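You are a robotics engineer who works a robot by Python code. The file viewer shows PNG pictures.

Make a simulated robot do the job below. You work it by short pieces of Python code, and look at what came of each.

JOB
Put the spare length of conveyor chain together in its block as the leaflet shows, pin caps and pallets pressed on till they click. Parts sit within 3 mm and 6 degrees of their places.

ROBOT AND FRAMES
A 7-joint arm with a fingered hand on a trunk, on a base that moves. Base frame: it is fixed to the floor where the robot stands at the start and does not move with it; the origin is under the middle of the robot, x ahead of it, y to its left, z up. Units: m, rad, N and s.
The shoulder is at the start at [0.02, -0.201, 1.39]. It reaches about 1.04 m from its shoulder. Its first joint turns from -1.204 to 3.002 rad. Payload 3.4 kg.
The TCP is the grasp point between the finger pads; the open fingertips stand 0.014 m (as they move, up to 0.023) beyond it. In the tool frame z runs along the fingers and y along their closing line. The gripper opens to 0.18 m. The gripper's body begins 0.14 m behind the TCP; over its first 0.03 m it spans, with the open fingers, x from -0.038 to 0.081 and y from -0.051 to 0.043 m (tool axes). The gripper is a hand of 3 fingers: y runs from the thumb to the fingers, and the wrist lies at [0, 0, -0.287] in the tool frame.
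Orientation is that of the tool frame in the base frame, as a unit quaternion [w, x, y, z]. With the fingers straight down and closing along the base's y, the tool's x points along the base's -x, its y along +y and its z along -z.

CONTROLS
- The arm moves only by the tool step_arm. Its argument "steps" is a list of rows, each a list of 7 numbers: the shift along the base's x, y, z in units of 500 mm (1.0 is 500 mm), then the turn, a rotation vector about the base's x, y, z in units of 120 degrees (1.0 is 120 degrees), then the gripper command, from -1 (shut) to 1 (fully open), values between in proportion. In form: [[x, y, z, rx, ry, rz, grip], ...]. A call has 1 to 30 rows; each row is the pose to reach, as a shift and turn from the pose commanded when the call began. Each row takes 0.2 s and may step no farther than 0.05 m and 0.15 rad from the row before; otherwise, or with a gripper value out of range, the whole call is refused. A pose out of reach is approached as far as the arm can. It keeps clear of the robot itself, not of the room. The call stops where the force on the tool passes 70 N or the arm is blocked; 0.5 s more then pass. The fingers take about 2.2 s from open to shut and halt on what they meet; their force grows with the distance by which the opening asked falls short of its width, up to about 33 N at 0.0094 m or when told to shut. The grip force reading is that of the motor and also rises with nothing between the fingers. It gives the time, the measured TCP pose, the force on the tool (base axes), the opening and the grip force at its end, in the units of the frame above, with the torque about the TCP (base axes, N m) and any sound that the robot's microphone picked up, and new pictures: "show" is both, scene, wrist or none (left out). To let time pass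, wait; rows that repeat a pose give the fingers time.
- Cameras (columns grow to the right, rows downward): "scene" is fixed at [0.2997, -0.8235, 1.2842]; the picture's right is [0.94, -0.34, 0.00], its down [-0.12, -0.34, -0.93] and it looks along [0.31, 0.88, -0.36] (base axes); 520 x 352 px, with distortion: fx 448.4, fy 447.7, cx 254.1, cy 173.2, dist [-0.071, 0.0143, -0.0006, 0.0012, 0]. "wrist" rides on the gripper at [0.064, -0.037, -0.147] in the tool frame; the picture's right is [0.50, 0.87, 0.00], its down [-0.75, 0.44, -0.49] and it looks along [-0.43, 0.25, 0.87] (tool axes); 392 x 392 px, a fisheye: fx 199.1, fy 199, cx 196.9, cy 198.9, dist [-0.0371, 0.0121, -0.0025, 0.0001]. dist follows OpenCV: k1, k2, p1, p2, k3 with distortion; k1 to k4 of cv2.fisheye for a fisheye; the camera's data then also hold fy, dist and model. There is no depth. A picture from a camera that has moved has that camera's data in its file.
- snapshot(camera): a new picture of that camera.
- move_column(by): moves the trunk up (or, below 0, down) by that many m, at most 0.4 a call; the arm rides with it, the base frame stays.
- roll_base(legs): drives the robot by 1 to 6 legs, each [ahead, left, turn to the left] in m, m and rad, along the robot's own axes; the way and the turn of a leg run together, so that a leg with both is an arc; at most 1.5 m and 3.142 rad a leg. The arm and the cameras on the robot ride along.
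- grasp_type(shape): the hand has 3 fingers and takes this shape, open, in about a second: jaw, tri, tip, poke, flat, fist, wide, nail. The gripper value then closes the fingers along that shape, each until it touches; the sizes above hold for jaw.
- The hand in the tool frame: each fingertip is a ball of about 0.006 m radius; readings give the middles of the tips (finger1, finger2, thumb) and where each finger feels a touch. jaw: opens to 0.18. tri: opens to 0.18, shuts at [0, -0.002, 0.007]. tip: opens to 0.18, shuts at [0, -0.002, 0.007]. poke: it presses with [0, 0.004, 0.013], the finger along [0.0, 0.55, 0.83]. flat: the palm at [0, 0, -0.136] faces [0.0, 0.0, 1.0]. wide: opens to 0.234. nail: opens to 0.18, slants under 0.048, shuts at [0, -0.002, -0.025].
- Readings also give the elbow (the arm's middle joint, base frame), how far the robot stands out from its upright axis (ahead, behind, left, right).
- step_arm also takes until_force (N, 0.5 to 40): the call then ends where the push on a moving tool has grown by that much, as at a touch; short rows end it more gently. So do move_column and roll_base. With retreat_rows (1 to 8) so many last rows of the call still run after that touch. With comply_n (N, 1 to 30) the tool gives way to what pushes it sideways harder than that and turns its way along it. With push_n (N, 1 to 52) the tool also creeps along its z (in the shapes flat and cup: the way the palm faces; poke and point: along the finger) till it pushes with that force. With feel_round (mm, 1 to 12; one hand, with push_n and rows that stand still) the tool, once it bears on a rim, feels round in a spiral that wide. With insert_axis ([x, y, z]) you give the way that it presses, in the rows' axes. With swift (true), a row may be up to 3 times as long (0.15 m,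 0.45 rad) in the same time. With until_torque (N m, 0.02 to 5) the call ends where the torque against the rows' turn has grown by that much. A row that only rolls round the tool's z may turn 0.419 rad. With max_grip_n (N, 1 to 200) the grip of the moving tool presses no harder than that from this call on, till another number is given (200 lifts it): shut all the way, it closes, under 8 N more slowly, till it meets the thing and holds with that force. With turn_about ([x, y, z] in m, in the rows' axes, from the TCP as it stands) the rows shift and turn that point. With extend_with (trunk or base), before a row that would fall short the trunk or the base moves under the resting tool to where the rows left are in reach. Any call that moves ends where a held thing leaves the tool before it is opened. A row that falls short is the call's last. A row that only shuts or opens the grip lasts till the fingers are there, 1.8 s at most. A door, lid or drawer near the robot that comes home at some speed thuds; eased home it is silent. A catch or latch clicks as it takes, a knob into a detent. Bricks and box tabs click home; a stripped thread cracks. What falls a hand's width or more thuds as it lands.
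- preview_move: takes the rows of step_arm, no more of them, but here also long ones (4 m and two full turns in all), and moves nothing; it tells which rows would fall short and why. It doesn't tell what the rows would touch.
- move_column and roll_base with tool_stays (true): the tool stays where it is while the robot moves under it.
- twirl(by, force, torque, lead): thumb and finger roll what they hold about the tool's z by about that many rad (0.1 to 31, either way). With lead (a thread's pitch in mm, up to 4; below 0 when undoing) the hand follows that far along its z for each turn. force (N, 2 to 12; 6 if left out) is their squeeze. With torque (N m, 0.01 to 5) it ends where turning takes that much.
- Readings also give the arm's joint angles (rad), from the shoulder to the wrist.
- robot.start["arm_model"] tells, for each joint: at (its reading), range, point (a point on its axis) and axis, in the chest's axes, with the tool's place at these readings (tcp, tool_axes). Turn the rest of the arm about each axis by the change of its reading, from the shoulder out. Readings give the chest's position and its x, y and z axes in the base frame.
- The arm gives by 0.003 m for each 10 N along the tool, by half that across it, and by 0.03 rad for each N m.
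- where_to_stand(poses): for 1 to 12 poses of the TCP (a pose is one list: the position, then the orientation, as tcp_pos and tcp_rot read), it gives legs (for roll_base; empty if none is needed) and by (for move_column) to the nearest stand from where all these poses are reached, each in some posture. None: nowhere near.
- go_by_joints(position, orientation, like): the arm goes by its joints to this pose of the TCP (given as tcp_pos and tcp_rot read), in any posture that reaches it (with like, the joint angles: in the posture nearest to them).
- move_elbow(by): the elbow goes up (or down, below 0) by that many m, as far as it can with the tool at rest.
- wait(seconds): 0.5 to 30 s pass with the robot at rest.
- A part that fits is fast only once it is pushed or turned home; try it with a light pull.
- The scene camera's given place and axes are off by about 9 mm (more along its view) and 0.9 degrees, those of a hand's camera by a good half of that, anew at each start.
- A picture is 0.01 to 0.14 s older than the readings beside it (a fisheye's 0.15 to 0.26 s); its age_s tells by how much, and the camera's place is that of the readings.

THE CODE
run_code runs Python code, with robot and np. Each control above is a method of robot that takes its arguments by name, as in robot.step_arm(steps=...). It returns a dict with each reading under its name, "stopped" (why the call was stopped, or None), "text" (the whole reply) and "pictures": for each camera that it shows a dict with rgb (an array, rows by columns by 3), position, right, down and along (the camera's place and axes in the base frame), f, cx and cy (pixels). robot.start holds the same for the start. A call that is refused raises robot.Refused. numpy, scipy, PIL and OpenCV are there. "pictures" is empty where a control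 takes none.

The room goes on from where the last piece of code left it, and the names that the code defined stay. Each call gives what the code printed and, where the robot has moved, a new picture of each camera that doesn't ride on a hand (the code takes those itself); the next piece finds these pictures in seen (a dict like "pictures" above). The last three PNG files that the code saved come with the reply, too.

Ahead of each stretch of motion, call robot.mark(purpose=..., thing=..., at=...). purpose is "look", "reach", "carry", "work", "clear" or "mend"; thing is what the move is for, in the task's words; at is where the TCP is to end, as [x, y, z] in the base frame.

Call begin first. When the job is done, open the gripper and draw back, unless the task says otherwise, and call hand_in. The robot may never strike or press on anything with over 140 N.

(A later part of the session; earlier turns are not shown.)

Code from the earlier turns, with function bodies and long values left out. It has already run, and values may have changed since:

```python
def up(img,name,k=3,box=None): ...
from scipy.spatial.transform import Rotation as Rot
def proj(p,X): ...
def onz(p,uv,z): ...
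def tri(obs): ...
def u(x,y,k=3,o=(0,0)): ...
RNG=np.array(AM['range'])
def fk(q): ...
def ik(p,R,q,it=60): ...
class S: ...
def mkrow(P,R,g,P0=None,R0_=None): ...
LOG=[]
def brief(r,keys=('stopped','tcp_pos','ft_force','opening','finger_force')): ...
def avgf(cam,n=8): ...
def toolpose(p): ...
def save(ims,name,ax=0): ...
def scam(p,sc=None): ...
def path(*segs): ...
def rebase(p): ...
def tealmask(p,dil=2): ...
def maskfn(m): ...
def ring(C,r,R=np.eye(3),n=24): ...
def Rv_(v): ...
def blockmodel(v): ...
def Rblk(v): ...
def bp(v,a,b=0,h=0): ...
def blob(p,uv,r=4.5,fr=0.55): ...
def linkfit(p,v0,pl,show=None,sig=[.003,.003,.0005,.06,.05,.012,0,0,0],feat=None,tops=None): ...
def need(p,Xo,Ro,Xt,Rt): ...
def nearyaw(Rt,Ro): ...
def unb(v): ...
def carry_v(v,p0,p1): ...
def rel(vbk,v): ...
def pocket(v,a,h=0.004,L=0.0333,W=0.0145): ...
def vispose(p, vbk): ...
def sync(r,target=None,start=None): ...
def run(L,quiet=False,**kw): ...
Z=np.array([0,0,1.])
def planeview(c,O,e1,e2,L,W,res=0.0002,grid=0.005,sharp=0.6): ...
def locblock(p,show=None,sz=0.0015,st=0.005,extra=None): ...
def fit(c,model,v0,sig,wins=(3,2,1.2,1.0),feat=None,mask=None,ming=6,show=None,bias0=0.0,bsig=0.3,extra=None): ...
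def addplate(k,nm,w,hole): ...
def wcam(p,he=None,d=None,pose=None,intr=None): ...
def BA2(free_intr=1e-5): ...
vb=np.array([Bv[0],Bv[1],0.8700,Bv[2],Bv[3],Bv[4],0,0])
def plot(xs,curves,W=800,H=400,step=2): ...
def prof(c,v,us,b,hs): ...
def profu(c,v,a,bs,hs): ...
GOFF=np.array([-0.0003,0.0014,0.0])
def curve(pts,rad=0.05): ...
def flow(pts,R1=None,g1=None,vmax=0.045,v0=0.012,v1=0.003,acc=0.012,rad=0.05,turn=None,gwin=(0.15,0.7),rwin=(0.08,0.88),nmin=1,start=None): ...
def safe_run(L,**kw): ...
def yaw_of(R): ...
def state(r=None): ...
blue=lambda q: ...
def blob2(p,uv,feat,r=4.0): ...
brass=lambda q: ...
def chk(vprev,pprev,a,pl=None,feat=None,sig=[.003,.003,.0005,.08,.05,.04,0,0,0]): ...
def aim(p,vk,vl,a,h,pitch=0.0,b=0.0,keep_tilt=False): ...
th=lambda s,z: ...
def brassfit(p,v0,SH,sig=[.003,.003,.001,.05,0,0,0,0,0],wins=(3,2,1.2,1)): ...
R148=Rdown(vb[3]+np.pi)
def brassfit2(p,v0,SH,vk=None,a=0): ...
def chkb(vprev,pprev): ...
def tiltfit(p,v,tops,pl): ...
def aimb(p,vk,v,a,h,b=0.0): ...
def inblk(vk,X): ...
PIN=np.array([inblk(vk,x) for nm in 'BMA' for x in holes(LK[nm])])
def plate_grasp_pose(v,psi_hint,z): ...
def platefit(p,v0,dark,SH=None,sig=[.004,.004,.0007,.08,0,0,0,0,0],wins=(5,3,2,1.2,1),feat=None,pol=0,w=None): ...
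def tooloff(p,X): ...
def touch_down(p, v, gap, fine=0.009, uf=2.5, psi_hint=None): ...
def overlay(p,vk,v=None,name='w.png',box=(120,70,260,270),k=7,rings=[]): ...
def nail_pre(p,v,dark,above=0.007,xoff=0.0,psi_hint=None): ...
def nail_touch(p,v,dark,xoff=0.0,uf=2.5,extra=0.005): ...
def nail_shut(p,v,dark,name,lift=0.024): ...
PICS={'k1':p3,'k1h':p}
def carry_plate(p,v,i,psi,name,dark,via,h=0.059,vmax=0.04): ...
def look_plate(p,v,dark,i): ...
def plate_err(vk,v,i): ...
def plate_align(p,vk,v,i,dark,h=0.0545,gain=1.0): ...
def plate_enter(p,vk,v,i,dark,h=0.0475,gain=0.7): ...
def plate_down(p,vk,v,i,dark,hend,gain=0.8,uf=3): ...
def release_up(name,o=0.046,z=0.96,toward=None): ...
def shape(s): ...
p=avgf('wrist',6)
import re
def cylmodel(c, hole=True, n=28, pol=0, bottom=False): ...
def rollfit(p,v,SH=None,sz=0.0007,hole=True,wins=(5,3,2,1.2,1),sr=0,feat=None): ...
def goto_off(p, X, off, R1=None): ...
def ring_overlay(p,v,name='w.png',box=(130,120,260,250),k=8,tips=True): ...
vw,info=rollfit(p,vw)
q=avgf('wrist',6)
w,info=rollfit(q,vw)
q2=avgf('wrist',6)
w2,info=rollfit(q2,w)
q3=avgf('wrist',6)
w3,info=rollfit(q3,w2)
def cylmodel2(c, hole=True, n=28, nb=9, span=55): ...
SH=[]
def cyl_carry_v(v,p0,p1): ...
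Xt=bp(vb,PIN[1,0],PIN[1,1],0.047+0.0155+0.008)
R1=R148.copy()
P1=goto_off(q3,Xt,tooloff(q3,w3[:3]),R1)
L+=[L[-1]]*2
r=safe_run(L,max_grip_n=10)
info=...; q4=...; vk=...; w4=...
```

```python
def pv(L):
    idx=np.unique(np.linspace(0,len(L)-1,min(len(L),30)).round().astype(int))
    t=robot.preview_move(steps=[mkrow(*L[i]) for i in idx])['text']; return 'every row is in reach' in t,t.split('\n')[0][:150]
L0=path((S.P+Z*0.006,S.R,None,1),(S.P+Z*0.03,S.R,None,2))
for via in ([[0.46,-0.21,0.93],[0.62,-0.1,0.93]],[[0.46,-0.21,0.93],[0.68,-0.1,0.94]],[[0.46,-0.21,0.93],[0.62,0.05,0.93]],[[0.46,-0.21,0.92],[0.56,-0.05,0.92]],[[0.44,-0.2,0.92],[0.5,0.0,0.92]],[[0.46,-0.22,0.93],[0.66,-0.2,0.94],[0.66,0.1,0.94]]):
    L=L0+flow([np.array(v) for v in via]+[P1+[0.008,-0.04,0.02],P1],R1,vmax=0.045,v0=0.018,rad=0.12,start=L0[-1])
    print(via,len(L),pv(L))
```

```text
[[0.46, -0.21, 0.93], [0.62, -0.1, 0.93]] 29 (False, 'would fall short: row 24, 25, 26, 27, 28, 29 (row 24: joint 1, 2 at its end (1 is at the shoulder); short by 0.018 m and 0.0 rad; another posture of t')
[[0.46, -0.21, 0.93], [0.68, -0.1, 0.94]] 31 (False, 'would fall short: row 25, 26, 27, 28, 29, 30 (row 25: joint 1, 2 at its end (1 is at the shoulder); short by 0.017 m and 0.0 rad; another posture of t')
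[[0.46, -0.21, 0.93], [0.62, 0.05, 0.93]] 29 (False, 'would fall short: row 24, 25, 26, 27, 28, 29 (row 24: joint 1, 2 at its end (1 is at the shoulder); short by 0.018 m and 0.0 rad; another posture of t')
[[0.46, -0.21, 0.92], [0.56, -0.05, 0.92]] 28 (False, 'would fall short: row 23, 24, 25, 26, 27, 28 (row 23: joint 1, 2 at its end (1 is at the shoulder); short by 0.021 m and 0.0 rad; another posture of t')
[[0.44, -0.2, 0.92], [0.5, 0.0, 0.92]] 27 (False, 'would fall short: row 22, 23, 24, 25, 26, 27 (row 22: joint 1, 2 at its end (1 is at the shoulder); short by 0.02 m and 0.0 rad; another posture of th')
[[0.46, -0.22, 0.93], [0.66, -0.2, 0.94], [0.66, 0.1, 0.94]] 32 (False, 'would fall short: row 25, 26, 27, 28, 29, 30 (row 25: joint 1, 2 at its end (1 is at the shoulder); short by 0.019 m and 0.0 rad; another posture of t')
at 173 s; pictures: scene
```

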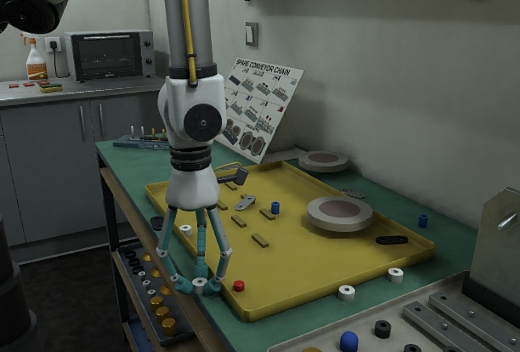

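```python
def chestT(r=None):
    r=r or S.last; return np.array(r['chest position']),np.array(r['chest axes']).T
def fkw(q):
    c,Rc=chestT(); p_,R_,P_,A_=fk(np.array(q)); return c+Rc@p_,Rc@R_,c+P_@Rc.T
def ikw(P,R,q):
    c,Rc=chestT(); q,e,_=ik(Rc.T@(P-c),Rc.T@R,np.array(q,float)); return q,e
qn=np.array(S.last['joint angles']); print(fkw(qn)[0],S.last['tcp_pos'])
def ikn(P,R,q):
    # nearest posture (no null-space pull)
    c,Rc=chestT(); p_=Rc.T@(P-c); R_=Rc.T@R; q=np.array(q,float)
    for i in range(60):
        pp,RR,Pj,A=fk(q); e=np.r_[p_-pp,0.3*Rot.from_matrix(R_@RR.T).as_rotvec()]
        J=np.r_[np.cross(A,pp-Pj).T,0.3*A.T]; dq=J.T@np.linalg.solve(J@J.T+1e-5*np.eye(6),e); q=np.clip(q+dq*min(1,0.2/max(1e-9,np.abs(dq).max())),RNG[:,0],RNG[:,1])
    return q,np.linalg.norm(e)
def jsweep(qa,qb,n=11):
    for t in np.linspace(0,1,n):
        P_,R_,J=fkw(qa+(qb-qa)*t); print(round(t,1),P_.round(3),'tilt',np.degrees(np.arccos(-R_[2,2])).round(0),'yaw',np.degrees(yaw_of(R_)).round(0),'elbow',J[3].round(2),'wrist',J[5].round(2))
qa,e=ikn(S.P+Z*0.06+[0.01,0,0],S.R,qn); print(qa.round(2),e)
QB=np.array([1.40,0.52,-1.58,0.95,-1.65,1.42,0.55])
qb,e=ikn(P1+Z*0.02,R1,QB); print(qb.round(2),e); jsweep(qa,qb)
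```

```text
[ 0.4102 -0.2277  0.8733] [0.416, -0.2284, 0.8701]
[ 0.63  2.57 -2.29  2.21 -0.87  0.2  -1.35] 0.007973159032993546
[ 1.47  0.43 -1.56  0.87 -1.63  1.49  0.56] 1.583709426449565e-16
0.0 [ 0.423 -0.223  0.927] tilt 1.0 yaw 158.0 elbow [ 0.33 -0.25  1.56] wrist [ 0.43 -0.22  1.21]
0.1 [ 0.444 -0.183  0.874] tilt 8.0 yaw 160.0 elbow [ 0.4  -0.26  1.5 ] wrist [ 0.48 -0.2   1.16]
0.2 [ 0.471 -0.128  0.825] tilt 13.0 yaw 162.0 elbow [ 0.46 -0.25  1.44] wrist [ 0.54 -0.14  1.1 ]
0.3 [ 0.501 -0.056  0.785] tilt 16.0 yaw 164.0 elbow [ 0.51 -0.21  1.38] wrist [ 0.58 -0.07  1.06]
0.4 [0.531 0.033 0.757] tilt 17.0 yaw 166.0 elbow [ 0.55 -0.16  1.32] wrist [0.62 0.03 1.03]
0.5 [0.555 0.137 0.745] tilt 16.0 yaw 166.0 elbow [ 0.57 -0.1   1.28] wrist [0.63 0.14 1.02]
0.6 [0.568 0.251 0.754] tilt 14.0 yaw 165.0 elbow [ 0.59 -0.02  1.25] wrist [0.63 0.26 1.03]
0.7 [0.564 0.368 0.782] tilt 10.0 yaw 163.0 elbow [0.58 0.07 1.24] wrist [0.62 0.38 1.06]
0.8 [0.542 0.479 0.83 ] tilt 7.0 yaw 159.0 elbow [0.56 0.15 1.24] wrist [0.58 0.49 1.12]
0.9 [0.501 0.575 0.892] tilt 3.0 yaw 154.0 elbow [0.53 0.23 1.26] wrist [0.52 0.58 1.18]
code103:18: RuntimeWarning: invalid value encountered in arccos
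  P_,R_,J=fkw(qa+(qb-qa)*t); print(round(t,1),P_.round(3),'tilt',np.degrees(np.arccos(-R_[2,2])).round(0),'yaw',np.degrees(yaw_of(R_)).round(0),'elbow',J[3].round(2),'wrist',J[5].round(2))
1.0 [0.441 0.651 0.963] tilt nan yaw 148.0 elbow [0.48 0.3  1.28] wrist [0.44 0.65 1.25]
at 173 s; pictures: none, as the robot has not moved
```

```python
for z in (0.92,0.94,0.96):
  for x in (0.44,0.455,0.47,0.485):
    via=[[0.42,-0.21,z],[x,0.0,z],[x+0.01,0.35,0.955]]
    L=L0+flow([np.array(v) for v in via]+[P1+[0.002,-0.04,0.02],P1],R1,vmax=0.045,v0=0.018,rad=0.12,start=L0[-1])
    print(z,x,len(L),pv(L))
```

```text
0.92 0.44 27 (False, 'would fall short: row 13, 14, 15, 16, 17, 18, 19, 20, 21, 22, 23, 24, 25, 26, 27 (row 13: joint 2, 4 at its end (1 is at the shoulder); short by 0.033')
0.92 0.455 27 (False, 'would fall short: row 13, 14, 15, 16, 17, 18, 19, 20, 21, 22, 23, 24, 25, 26, 27 (row 13: joint 2, 4 at its end (1 is at the shoulder); short by 0.012')
0.92 0.47 27 (False, 'would fall short: row 14, 15, 16, 17, 18, 19, 20, 21, 22, 23, 24, 25, 26, 27 (row 14: joint 2, 4 at its end (1 is at the shoulder); short by 0.043 m a')
0.92 0.485 27 (False, 'would fall short: row 22, 23, 24, 25, 26, 27 (row 22: joint 1, 2 at its end (1 is at the shoulder); short by 0.018 m and 0.0 rad; another posture of t')
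0.94 0.44 27 (False, 'would fall short: row 13, 14, 15, 16, 17, 18, 19, 20, 21, 22, 23, 24, 25, 26, 27 (row 13: joint 2, 4 at its end (1 is at the shoulder); short by 0.044')
0.94 0.455 27 (False, 'would fall short: row 13, 14, 15, 16, 17, 18, 19, 20, 21, 22, 23, 24, 25, 26, 27 (row 13: joint 2, 4 at its end (1 is at the shoulder); short by 0.031')
0.94 0.47 27 (False, 'would fall short: row 13, 14, 15, 16, 17, 18, 19, 20, 21, 22, 23, 24, 25, 26, 27 (row 13: joint 2, 4 at its end (1 is at the shoulder); short by 0.012')
0.94 0.485 27 (False, 'would fall short: row 22, 23, 24, 25, 26, 27 (row 22: joint 1, 2 at its end (1 is at the shoulder); short by 0.018 m and 0.0 rad; another posture of t')
0.96 0.44 28 (False, 'would fall short: row 13 (row 13: joint 2, 4 at its end (1 is at the shoulder); short by 0.042 m and 0.017 rad; another posture of the arm reaches the')
0.96 0.455 28 (False, 'would fall short: row 23, 24, 25, 26, 27, 28 (row 23: joint 1, 2 at its end (1 is at the shoulder); short by 0.022 m and 0.0 rad; another posture of t')
0.96 0.47 28 (False, 'would fall short: row 23, 24, 25, 26, 27, 28 (row 23: joint 1, 2 at its end (1 is at the shoulder); short by 0.021 m and 0.0 rad; another posture of t')
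0.96 0.485 28 (False, 'would fall short: row 23, 24, 25, 26, 27, 28 (row 23: joint 1, 2 at its end (1 is at the shoulder); short by 0.021 m and 0.0 rad; another posture of t')
at 173 s; pictures: scene
```

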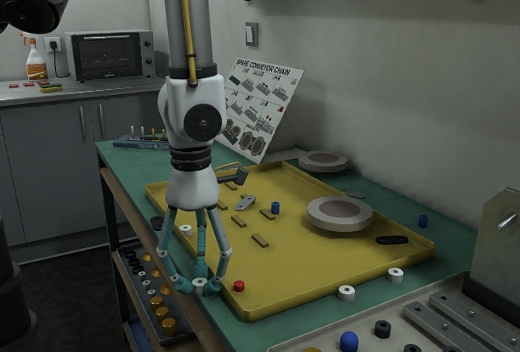

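```python
L=L0+flow([np.array([0.44,-0.215,0.935]),np.array([0.57,-0.10,0.94])],None,vmax=0.04,v0=0.018,v1=0.008,rad=0.06,start=L0[-1])
r=safe_run(L,max_grip_n=10); state()
r=robot.move_elbow(by=-0.22); S.last=r; brief(r); state()
L=flow([np.array([0.55,0.15,0.955]),P1+[0.008,-0.04,0.02],P1],R1,vmax=0.045,rad=0.12); L+=[L[-1]]*2
print(pv(L))
```

```text
{'stopped': None, 'tcp_pos': [0.5723, -0.0998, 0.9392], 'ft_force': [-0.2, 0.6, -0.4], 'opening': 0.0202, 'finger_force': 10.0}
   touch : [[0.0125, 0.0059, 0.0075], [-0.0087, 0.0067, 0.0065], [0.0, -0.0108, 0.0059]]
   joints allow a turn about the tool's z of : [6.283, -2.443]
t 176.4 elbow [0.4417, -0.1649, 1.5601] q [0.302, 2.367, -1.691, 2.108, -0.737, 0.307, -0.981] tips [[0.014, 0.0089, 0.0063], [-0.0132, 0.0079, 0.0077], [0.0004, -0.0152, 0.0066]]
{'stopped': None, 'tcp_pos': [0.5711, -0.0995, 0.941], 'ft_force': [-0.1, -0.7, -0.3], 'opening': 0.0202, 'finger_force': 9.7}
   touch : [[0.0106, 0.0062, 0.0067], [-0.0096, 0.006, 0.0072], [-0.0004, -0.0122, 0.0065]]
t 179.0 elbow [0.3301, -0.3384, 1.352] q [1.443, 2.473, -1.812, 2.039, -1.628, 1.225, -0.471] tips [[0.0147, 0.0079, 0.0066], [-0.0132, 0.0079, 0.0077], [0.0004, -0.0152, 0.0066]]
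(True, 'every row is in reach')
at 179 s; pictures: scene
```

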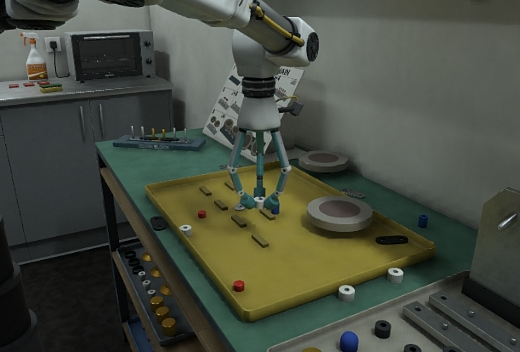

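```python
PICS['mid']=avgf('wrist',8); up(PICS['mid']['rgb'],'full.png',3)
r=safe_run(L)
if r:
    q4=avgf('wrist',8); vk,info=locblock(q4); w4,info=rollfit(q4,cyl_carry_v(w3,q3,q4)); print(tooloff(q4,w4[:3]).round(4),r['fingertips'],info,(inblk(vk,w4[:3])*1000).round(1))
    overlay(q4,vk,None,rings=[(w4[:3],w4[3]),(w4[:3],w4[4])])
```

```text
{'stopped': None, 'tcp_pos': [0.4419, 0.6515, 0.943], 'ft_force': [-0.9, 0.0, 0.6], 'opening': 0.0201, 'finger_force': 9.6}
   mean force : [0.06, -0.27, -0.13]
   touch : [[0.0114, 0.0062, 0.0076], [-0.0098, 0.0048, 0.0068], [-0.0006, -0.0119, 0.0065]]
   joints allow a turn about the tool's z of : [2.443, -3.491]
[ 0.001  -0.0007  0.0033] [[0.0147, 0.0079, 0.0066], [-0.0127, 0.0065, 0.0068], [0.0009, -0.0161, 0.0067]] {'n': 34, 'N': 42, 'med': 0.14, 'inl': 0.85, 'bias': 0.01} [-55.4   2.2  70.3]
at 185 s; pictures: scene, full.png, w.png
```

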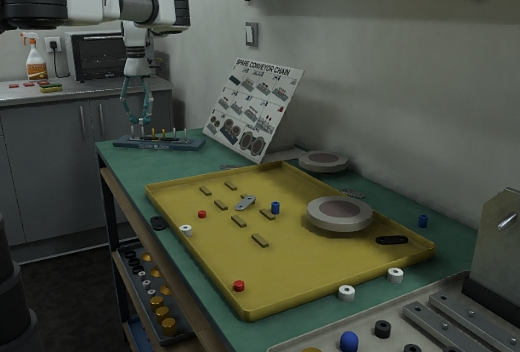

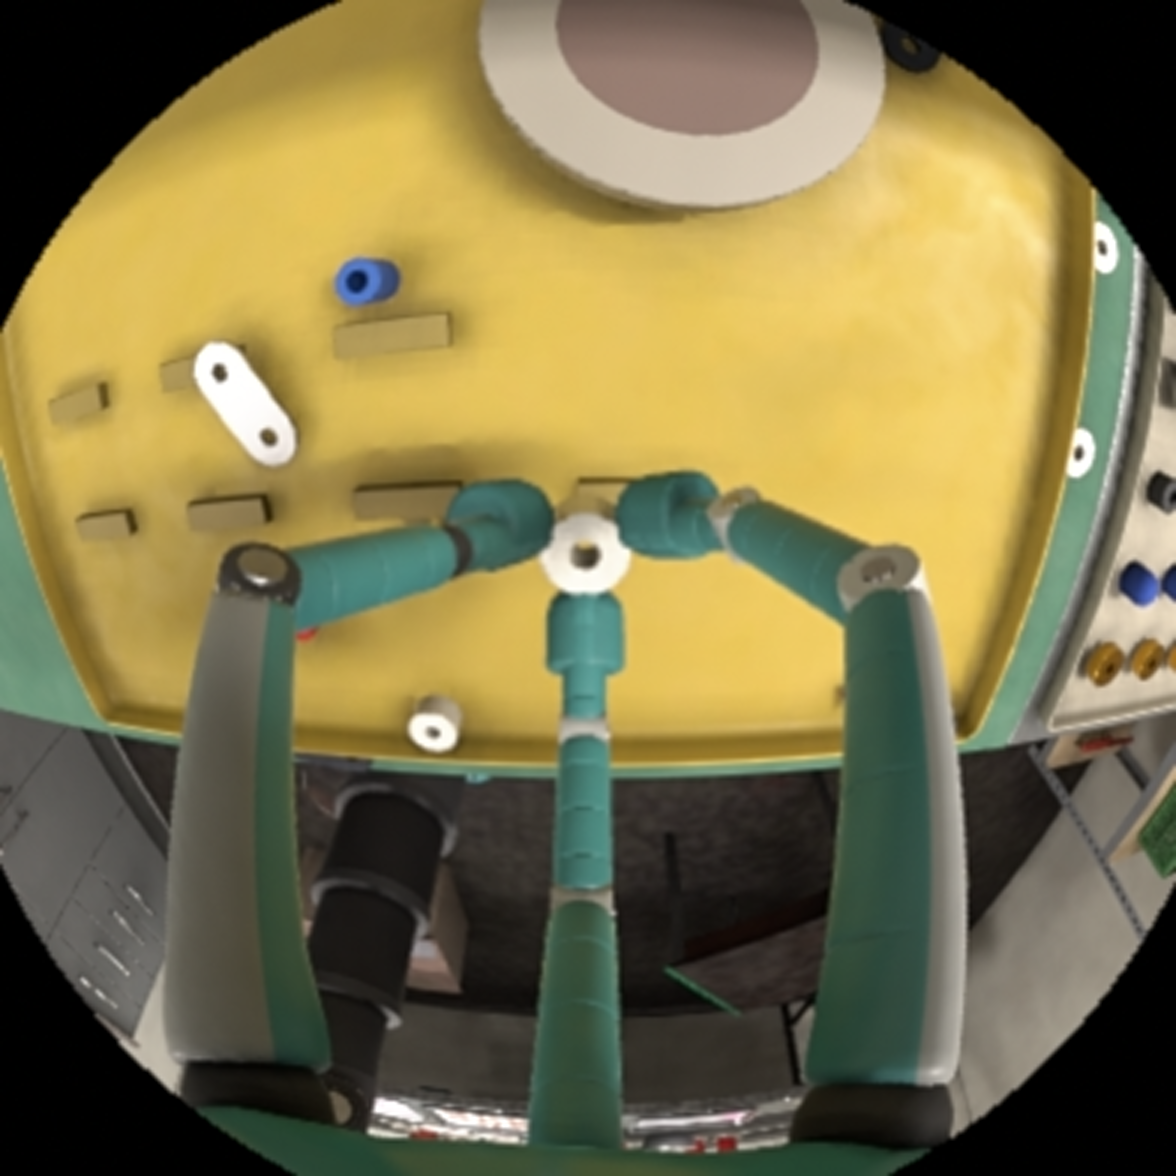

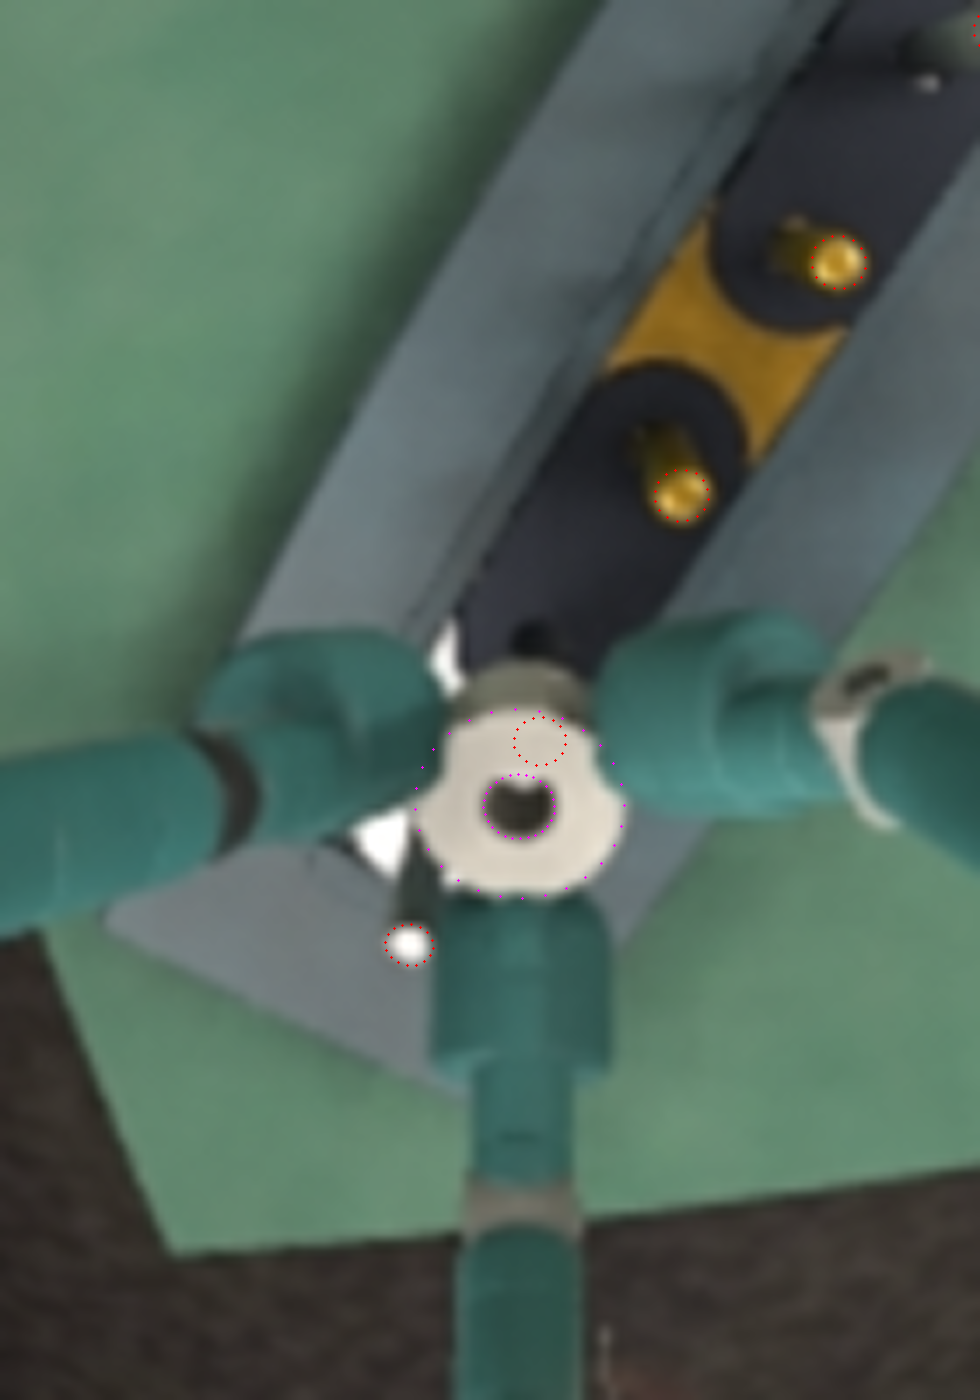

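```python
def rollfit2(p,v,SH=None,sz=0.001,st=0.06,span=38,wins=(2,1.2,1),feat=None):
    c=wcam(p); return fit(c,cylmodel2(c,True,36,11,span),v,[.002,.002,sz,0,0,0,st,st],mask=maskfn(tealmask(p,1)),show=SH,bsig=0.05,wins=wins,feat=feat)
def cyl_bottom(v): return v[:3]-Rot.from_rotvec([v[6],v[7],0]).as_matrix()[:,2]*v[5]
SH=[]
for sz in (0.0005,0.002):
    x,info=rollfit2(q4,w4,SH,sz); print(tooloff(q4,x[:3]).round(4),tooloff(q4,cyl_bottom(x)).round(4),np.degrees(x[6:8]).round(1),info,((inblk(vk,cyl_bottom(x))-PIN[1])*1000).round(2))
x,info=rollfit2(PICS['mid'],cyl_carry_v(w4,q4,PICS['mid']),SH,0.002); print(tooloff(PICS['mid'],x[:3]).round(4),tooloff(PICS['mid'],cyl_bottom(x)).round(4),np.degrees(x[6:8]).round(1),info)
save(SH,'f.png',1)
T=[np.array(eval(re.search(r'touch: (.*)',t).group(1))) for t in LOG[-3:]]+[np.array([[0.0106, 0.0062, 0.0067], [-0.0096, 0.006, 0.0072], [-0.0004, -0.0122, 0.0065]])]
print(np.mean(T,0).round(4),np.mean(T,(0,1)).round(4))
```

```text
[ 0.0011 -0.0007  0.0032] [ 0.0014 -0.0006  0.0192] [-0.5 -0.8] {'n': 55, 'N': 65, 'med': 0.16, 'inl': 0.87, 'bias': 0.01} [0.49 2.61 7.37]
[ 0.0011 -0.0007  0.0032] [ 0.0014 -0.0006  0.0192] [-0.4 -0.8] {'n': 55, 'N': 65, 'med': 0.16, 'inl': 0.87, 'bias': 0.01} [0.52 2.63 7.45]
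[0.001  0.0002 0.0043] [ 0.0009 -0.      0.0203] [ 1.  -0.1] {'n': 53, 'N': 65, 'med': 0.15, 'inl': 0.94, 'bias': 0.02}
[[ 0.0112  0.0061  0.007 ]
 [-0.0095  0.006   0.0073]
 [-0.0003 -0.0119  0.0065]] [0.0005 0.     0.0069]
at 185 s; pictures: f.png
```

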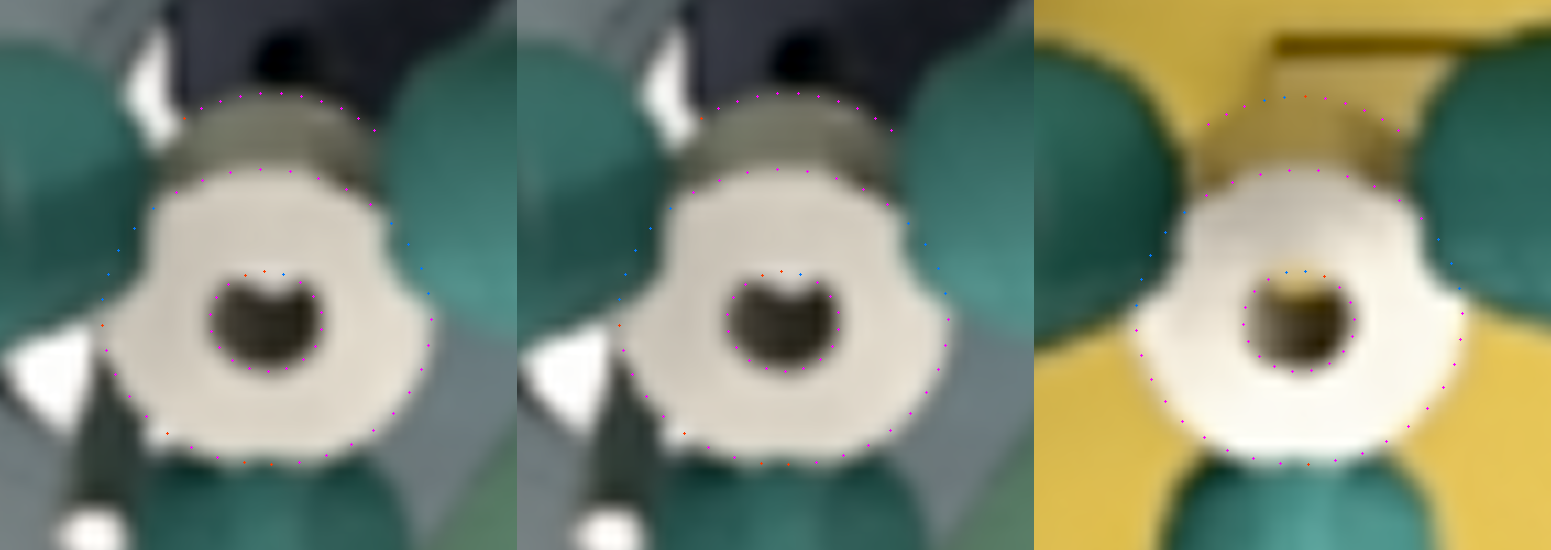

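```python
def peg_err(p,vk,off,i):
    P,R=toolpose(p); return inblk(vk,P+R@(np.array(off)+GOFF))-PIN[i]
def peg_look(off,i,v=None,p0=None):
    q=avgf('wrist',6); vk,info=locblock(q); e=peg_err(q,vk,off,i); print('err mm',(e*1000).round(2))
    w=None
    if v is not None:
        w,info=rollfit(q,cyl_carry_v(v,p0,q),wins=(2,1.2,1)); print('top in hand',tooloff(q,w[:3]).round(4))
    overlay(q,vk,None,rings=[] if w is None else [(w[:3],w[3]),(w[:3],w[4])]); return q,vk,e
def peg_align(vk,e,h=0.003,gain=1.0):
    d=-Rblk(vk)[:,:2]@e[:2]*gain; d[2]=h-e[2]
    return run(path((S.P+d,S.R,None,1),(S.P+d,S.R,None,2)),quiet=True)
def peg_down(vk,e,depth,gain=0.7,uf=2.5,slow=0.006):
    d=-Rblk(vk)[:,:2]@e[:2]*gain; d[2]=0; P0=S.P+d; h=e[2]
    segs=[(P0-Z*0.001,S.R,None,1),(P0-Z*(h+min(slow,depth)),S.R,None,max(2,int(round((h+min(slow,depth))/0.002))))]
    if depth>slow+0.001: segs.append((P0-Z*(h+depth),S.R,None,int(np.ceil((depth-slow)/0.005))))
    return run(path(*segs),until_force=uf)
offB=[0.001,-0.0002,0.020]
e=peg_err(q4,vk,offB,1); print(e*1000)
peg_align(vk,e)
q5,vk,e=peg_look(offB,1,w4,q4)
```

```text
[0.1117 2.2119 6.6129]
err mm [0.86 0.04 3.21]
top in hand [ 0.001  -0.0007  0.0034]
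at 186 s; pictures: scene, w.png
```

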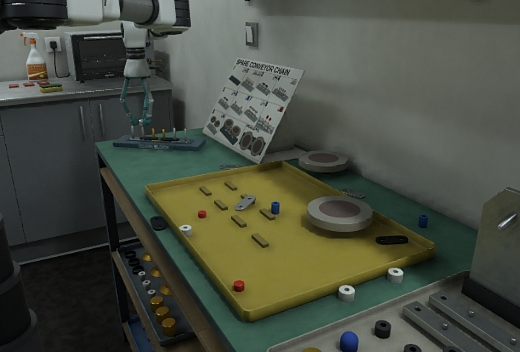

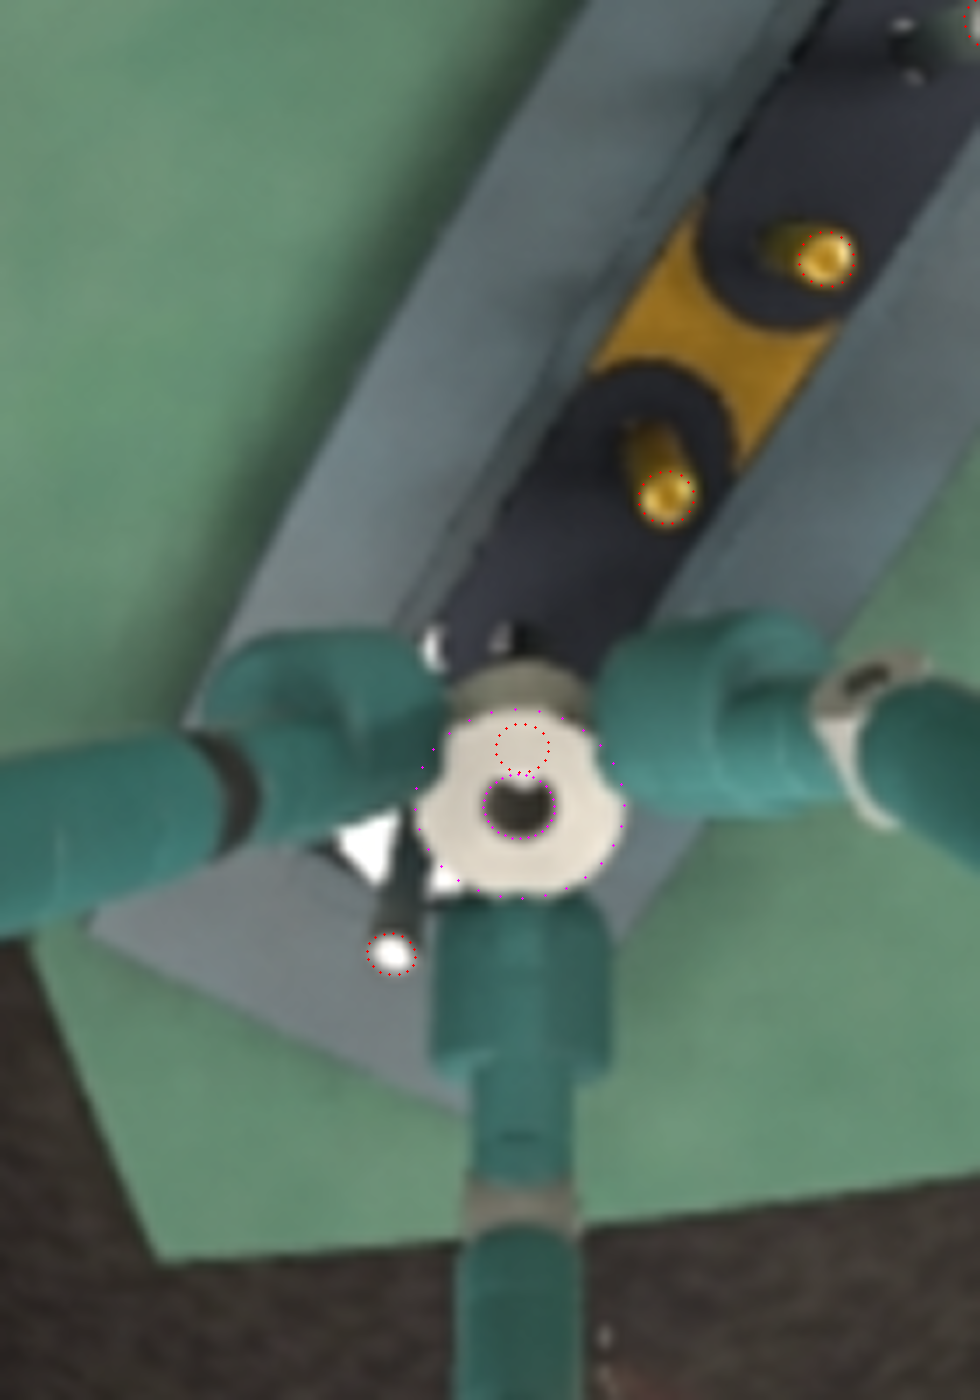

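```python
r=peg_down(vk,e,0.041)
q6,vk,e=peg_look(offB,1,w4,q4)
```

```text
{'stopped': None, 'tcp_pos': [0.4408, 0.6496, 0.8941], 'ft_force': [-0.6, 0.9, 1.9], 'opening': 0.0209, 'finger_force': 9.9}
   touch : [[0.0111, 0.006, 0.0068], [-0.0097, 0.0039, 0.007], [-0.0005, -0.0117, 0.0075]]
   joints allow a turn about the tool's z of : [2.443, -3.491]
err mm [  0.11   0.11 -40.47]
top in hand [ 0.0012 -0.0007  0.0029]
at 189 s; pictures: scene, w.png
```

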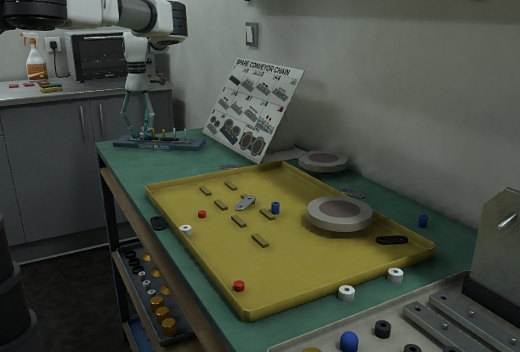

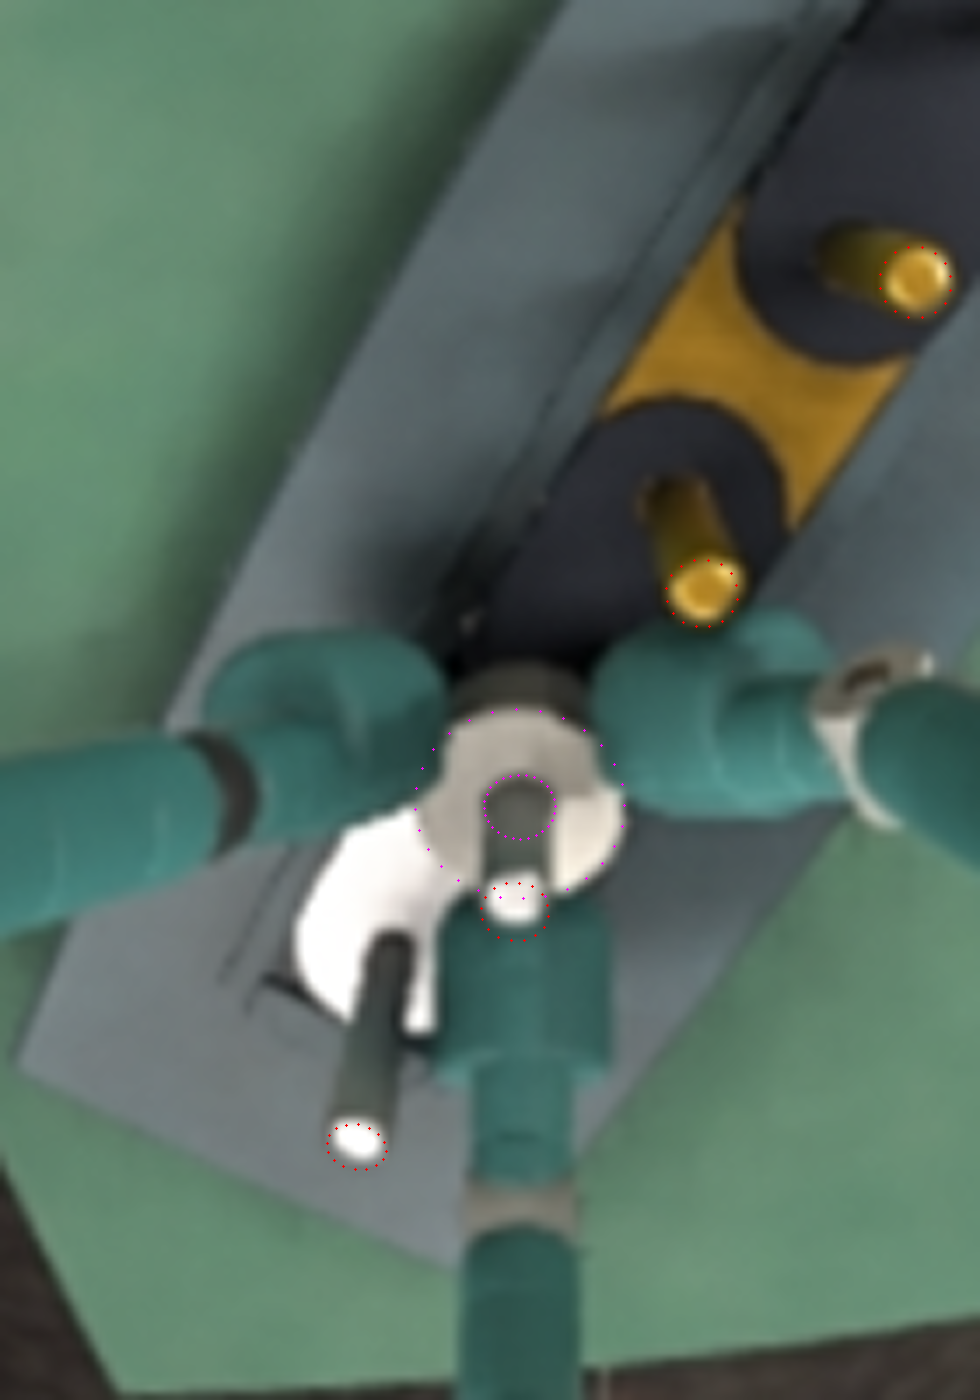

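```python
cm=wcam(PICS['mid']); c1=wcam(PICS['wh1']); ck=wcam(PICS['k1h']); ps=avgf('scene',12); cs=scam(ps)
SH=[]; RW={}
for n,X in (('wh2',[0.434,-0.041,0.872]),('wh3',[0.6275,-0.336,0.869]),('wh4',[0.730,-0.322,0.869])):
    obs=[]
    for c in (cs,cm)+((c1,ck) if n=='wh2' else ()):
        x,info=fit(c,cylmodel(c),[*X,0.0124,0.0042,0.016,0,0],[.004,.004,0,0,0,0,0,0],show=SH,bsig=0.1,wins=(4,2,1.2,1)); obs.append((c,proj(c,x[:3]))); print(n,x[:3].round(4),info)
    RW[n]=tri(obs)[0]; print(n,tri(obs))
save(SH,'f.png',1)
up(PICS['mid']['rgb'],'a.png',10,(335,50,392,190))
up(ps['rgb'],'s.png',9,(310,245,440,335))
```

```text
wh2 [ 0.4346 -0.0368  0.872 ] {'n': 42, 'N': 42, 'med': 0.11, 'inl': 0.98, 'bias': 0.01}
wh2 [ 0.4367 -0.0411  0.872 ] {'n': 42, 'N': 42, 'med': 0.09, 'inl': 1.0, 'bias': 0.14}
wh2 [ 0.4341 -0.0395  0.872 ] {'n': 42, 'N': 42, 'med': 0.12, 'inl': 1.0, 'bias': 0.1}
wh2 [ 0.4392 -0.0409  0.872 ] {'n': 42, 'N': 42, 'med': 0.1, 'inl': 1.0, 'bias': 0.07}
wh2 (array([ 0.4351, -0.0401,  0.8715]), [2.2, 1.1, 1.3, 2.4])
wh3 [ 0.6288 -0.3339  0.869 ] {'n': 42, 'N': 42, 'med': 0.13, 'inl': 0.98, 'bias': 0.01}
wh3 [ 0.6308 -0.3344  0.869 ] {'n': 36, 'N': 42, 'med': 0.14, 'inl': 0.94, 'bias': 0.14}
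wh3 (array([ 0.63  , -0.3338,  0.8689]), [1.0, 1.0])
wh4 [ 0.7322 -0.3203  0.869 ] {'n': 42, 'N': 42, 'med': 0.1, 'inl': 1.0, 'bias': 0.0}
wh4 [ 0.7277 -0.3259  0.869 ] {'n': 25, 'N': 42, 'med': 0.27, 'inl': 0.76, 'bias': -0.08}
wh4 (array([ 0.7278, -0.3241,  0.8717]), [1.2, 1.2])
at 189 s; pictures: a.png, s.png
```

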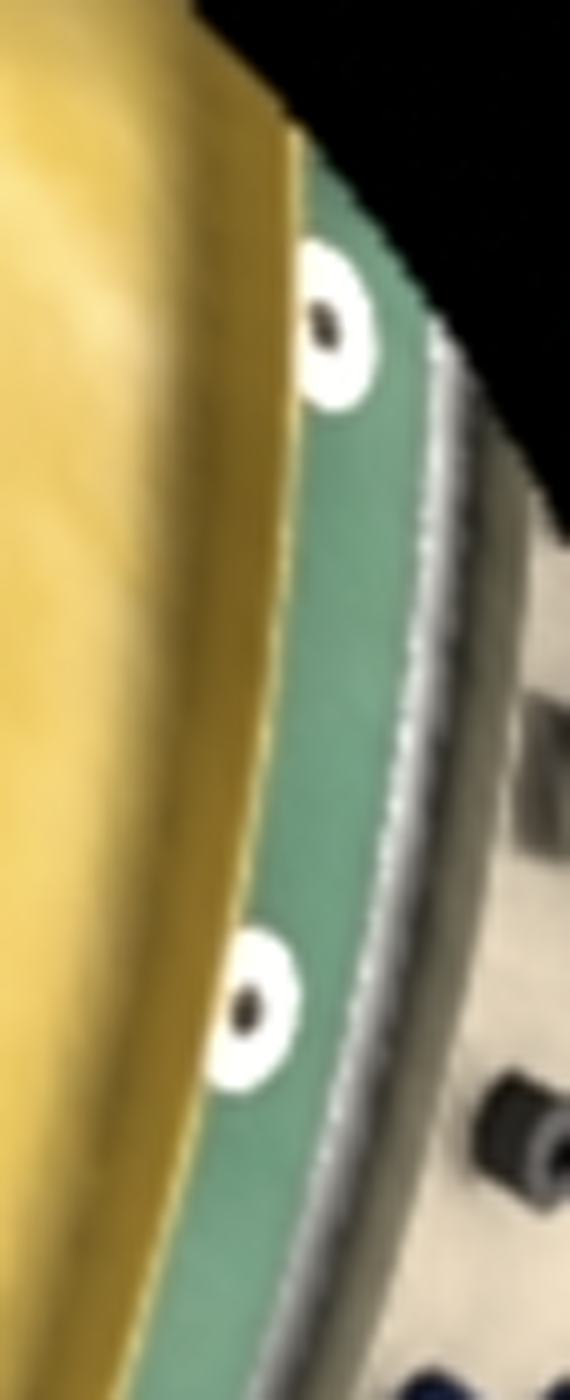

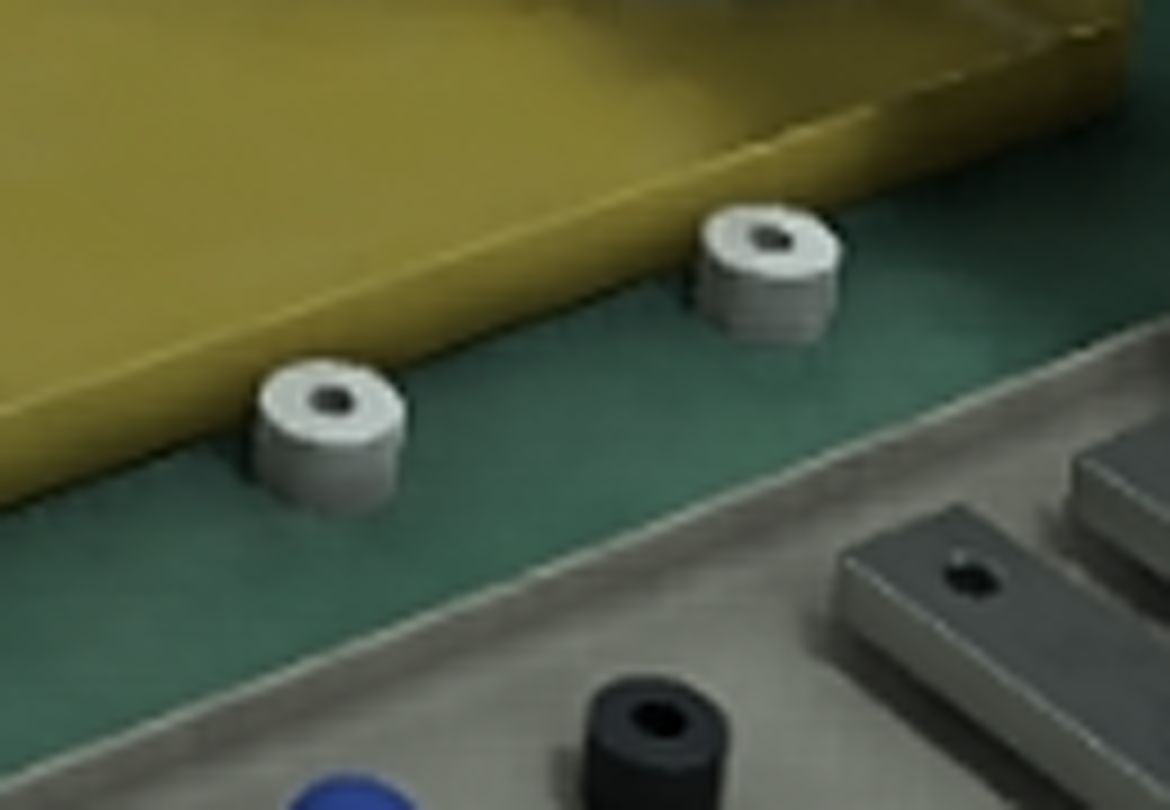

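```python
def lineat(c,pts,z,k,o):
    a=np.array([onz(c,u(x,y,k,o),z) for x,y in pts]); return np.polyfit(a[:,0],a[:,1],1)
base=lineat(cs,[(20,508),(200,440),(500,328),(660,270)],0.8528,9,(310,245))
print('base',base,[np.polyval(base,RW[n][0])-RW[n][1] for n in('wh3','wh4')])
for z in (0.873,0.8765,0.880):
    a=lineat(cs,[(10,410),(300,310),(760,148)],z,9,(310,245)); b=lineat(cm,[(303,200),(290,600),(240,930),(130,1390)],z,10,(335,50))
    print('rim',z,np.polyval(a,0.63).round(4),np.polyval(b,0.63).round(4),a[0].round(3),b[0].round(3))
for z in (0.858,0.865,0.872,0.879):
    a=lineat(cs,[(10,780),(600,545),(1160,322)],z,9,(310,245)); b=lineat(cm,[(463,380),(442,700),(385,1050),(280,1390)],z,10,(335,50))
    print('nb rim',z,np.polyval(a,0.63).round(4),np.polyval(b,0.63).round(4),a[0].round(3),b[0].round(3))
up(PICS['mid']['rgb'],'a.png',14,(110,220,185,270)); up(PICS['wh1']['rgb'],'s.png',14,(0,120,85,195))
```

```text
base [ 0.1424 -0.4035] [np.float64(0.019990806358596014), np.float64(0.024235431166755916)]
rim 0.873 -0.3129 -0.3254 0.131 0.135
rim 0.8765 -0.317 -0.3217 0.131 0.135
rim 0.88 -0.321 -0.318 0.131 0.135
nb rim 0.858 -0.378 -0.3846 0.128 0.128
nb rim 0.865 -0.3848 -0.3758 0.128 0.128
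nb rim 0.872 -0.3916 -0.367 0.128 0.128
nb rim 0.879 -0.3984 -0.3582 0.128 0.128
at 189 s; pictures: a.png, s.png
```

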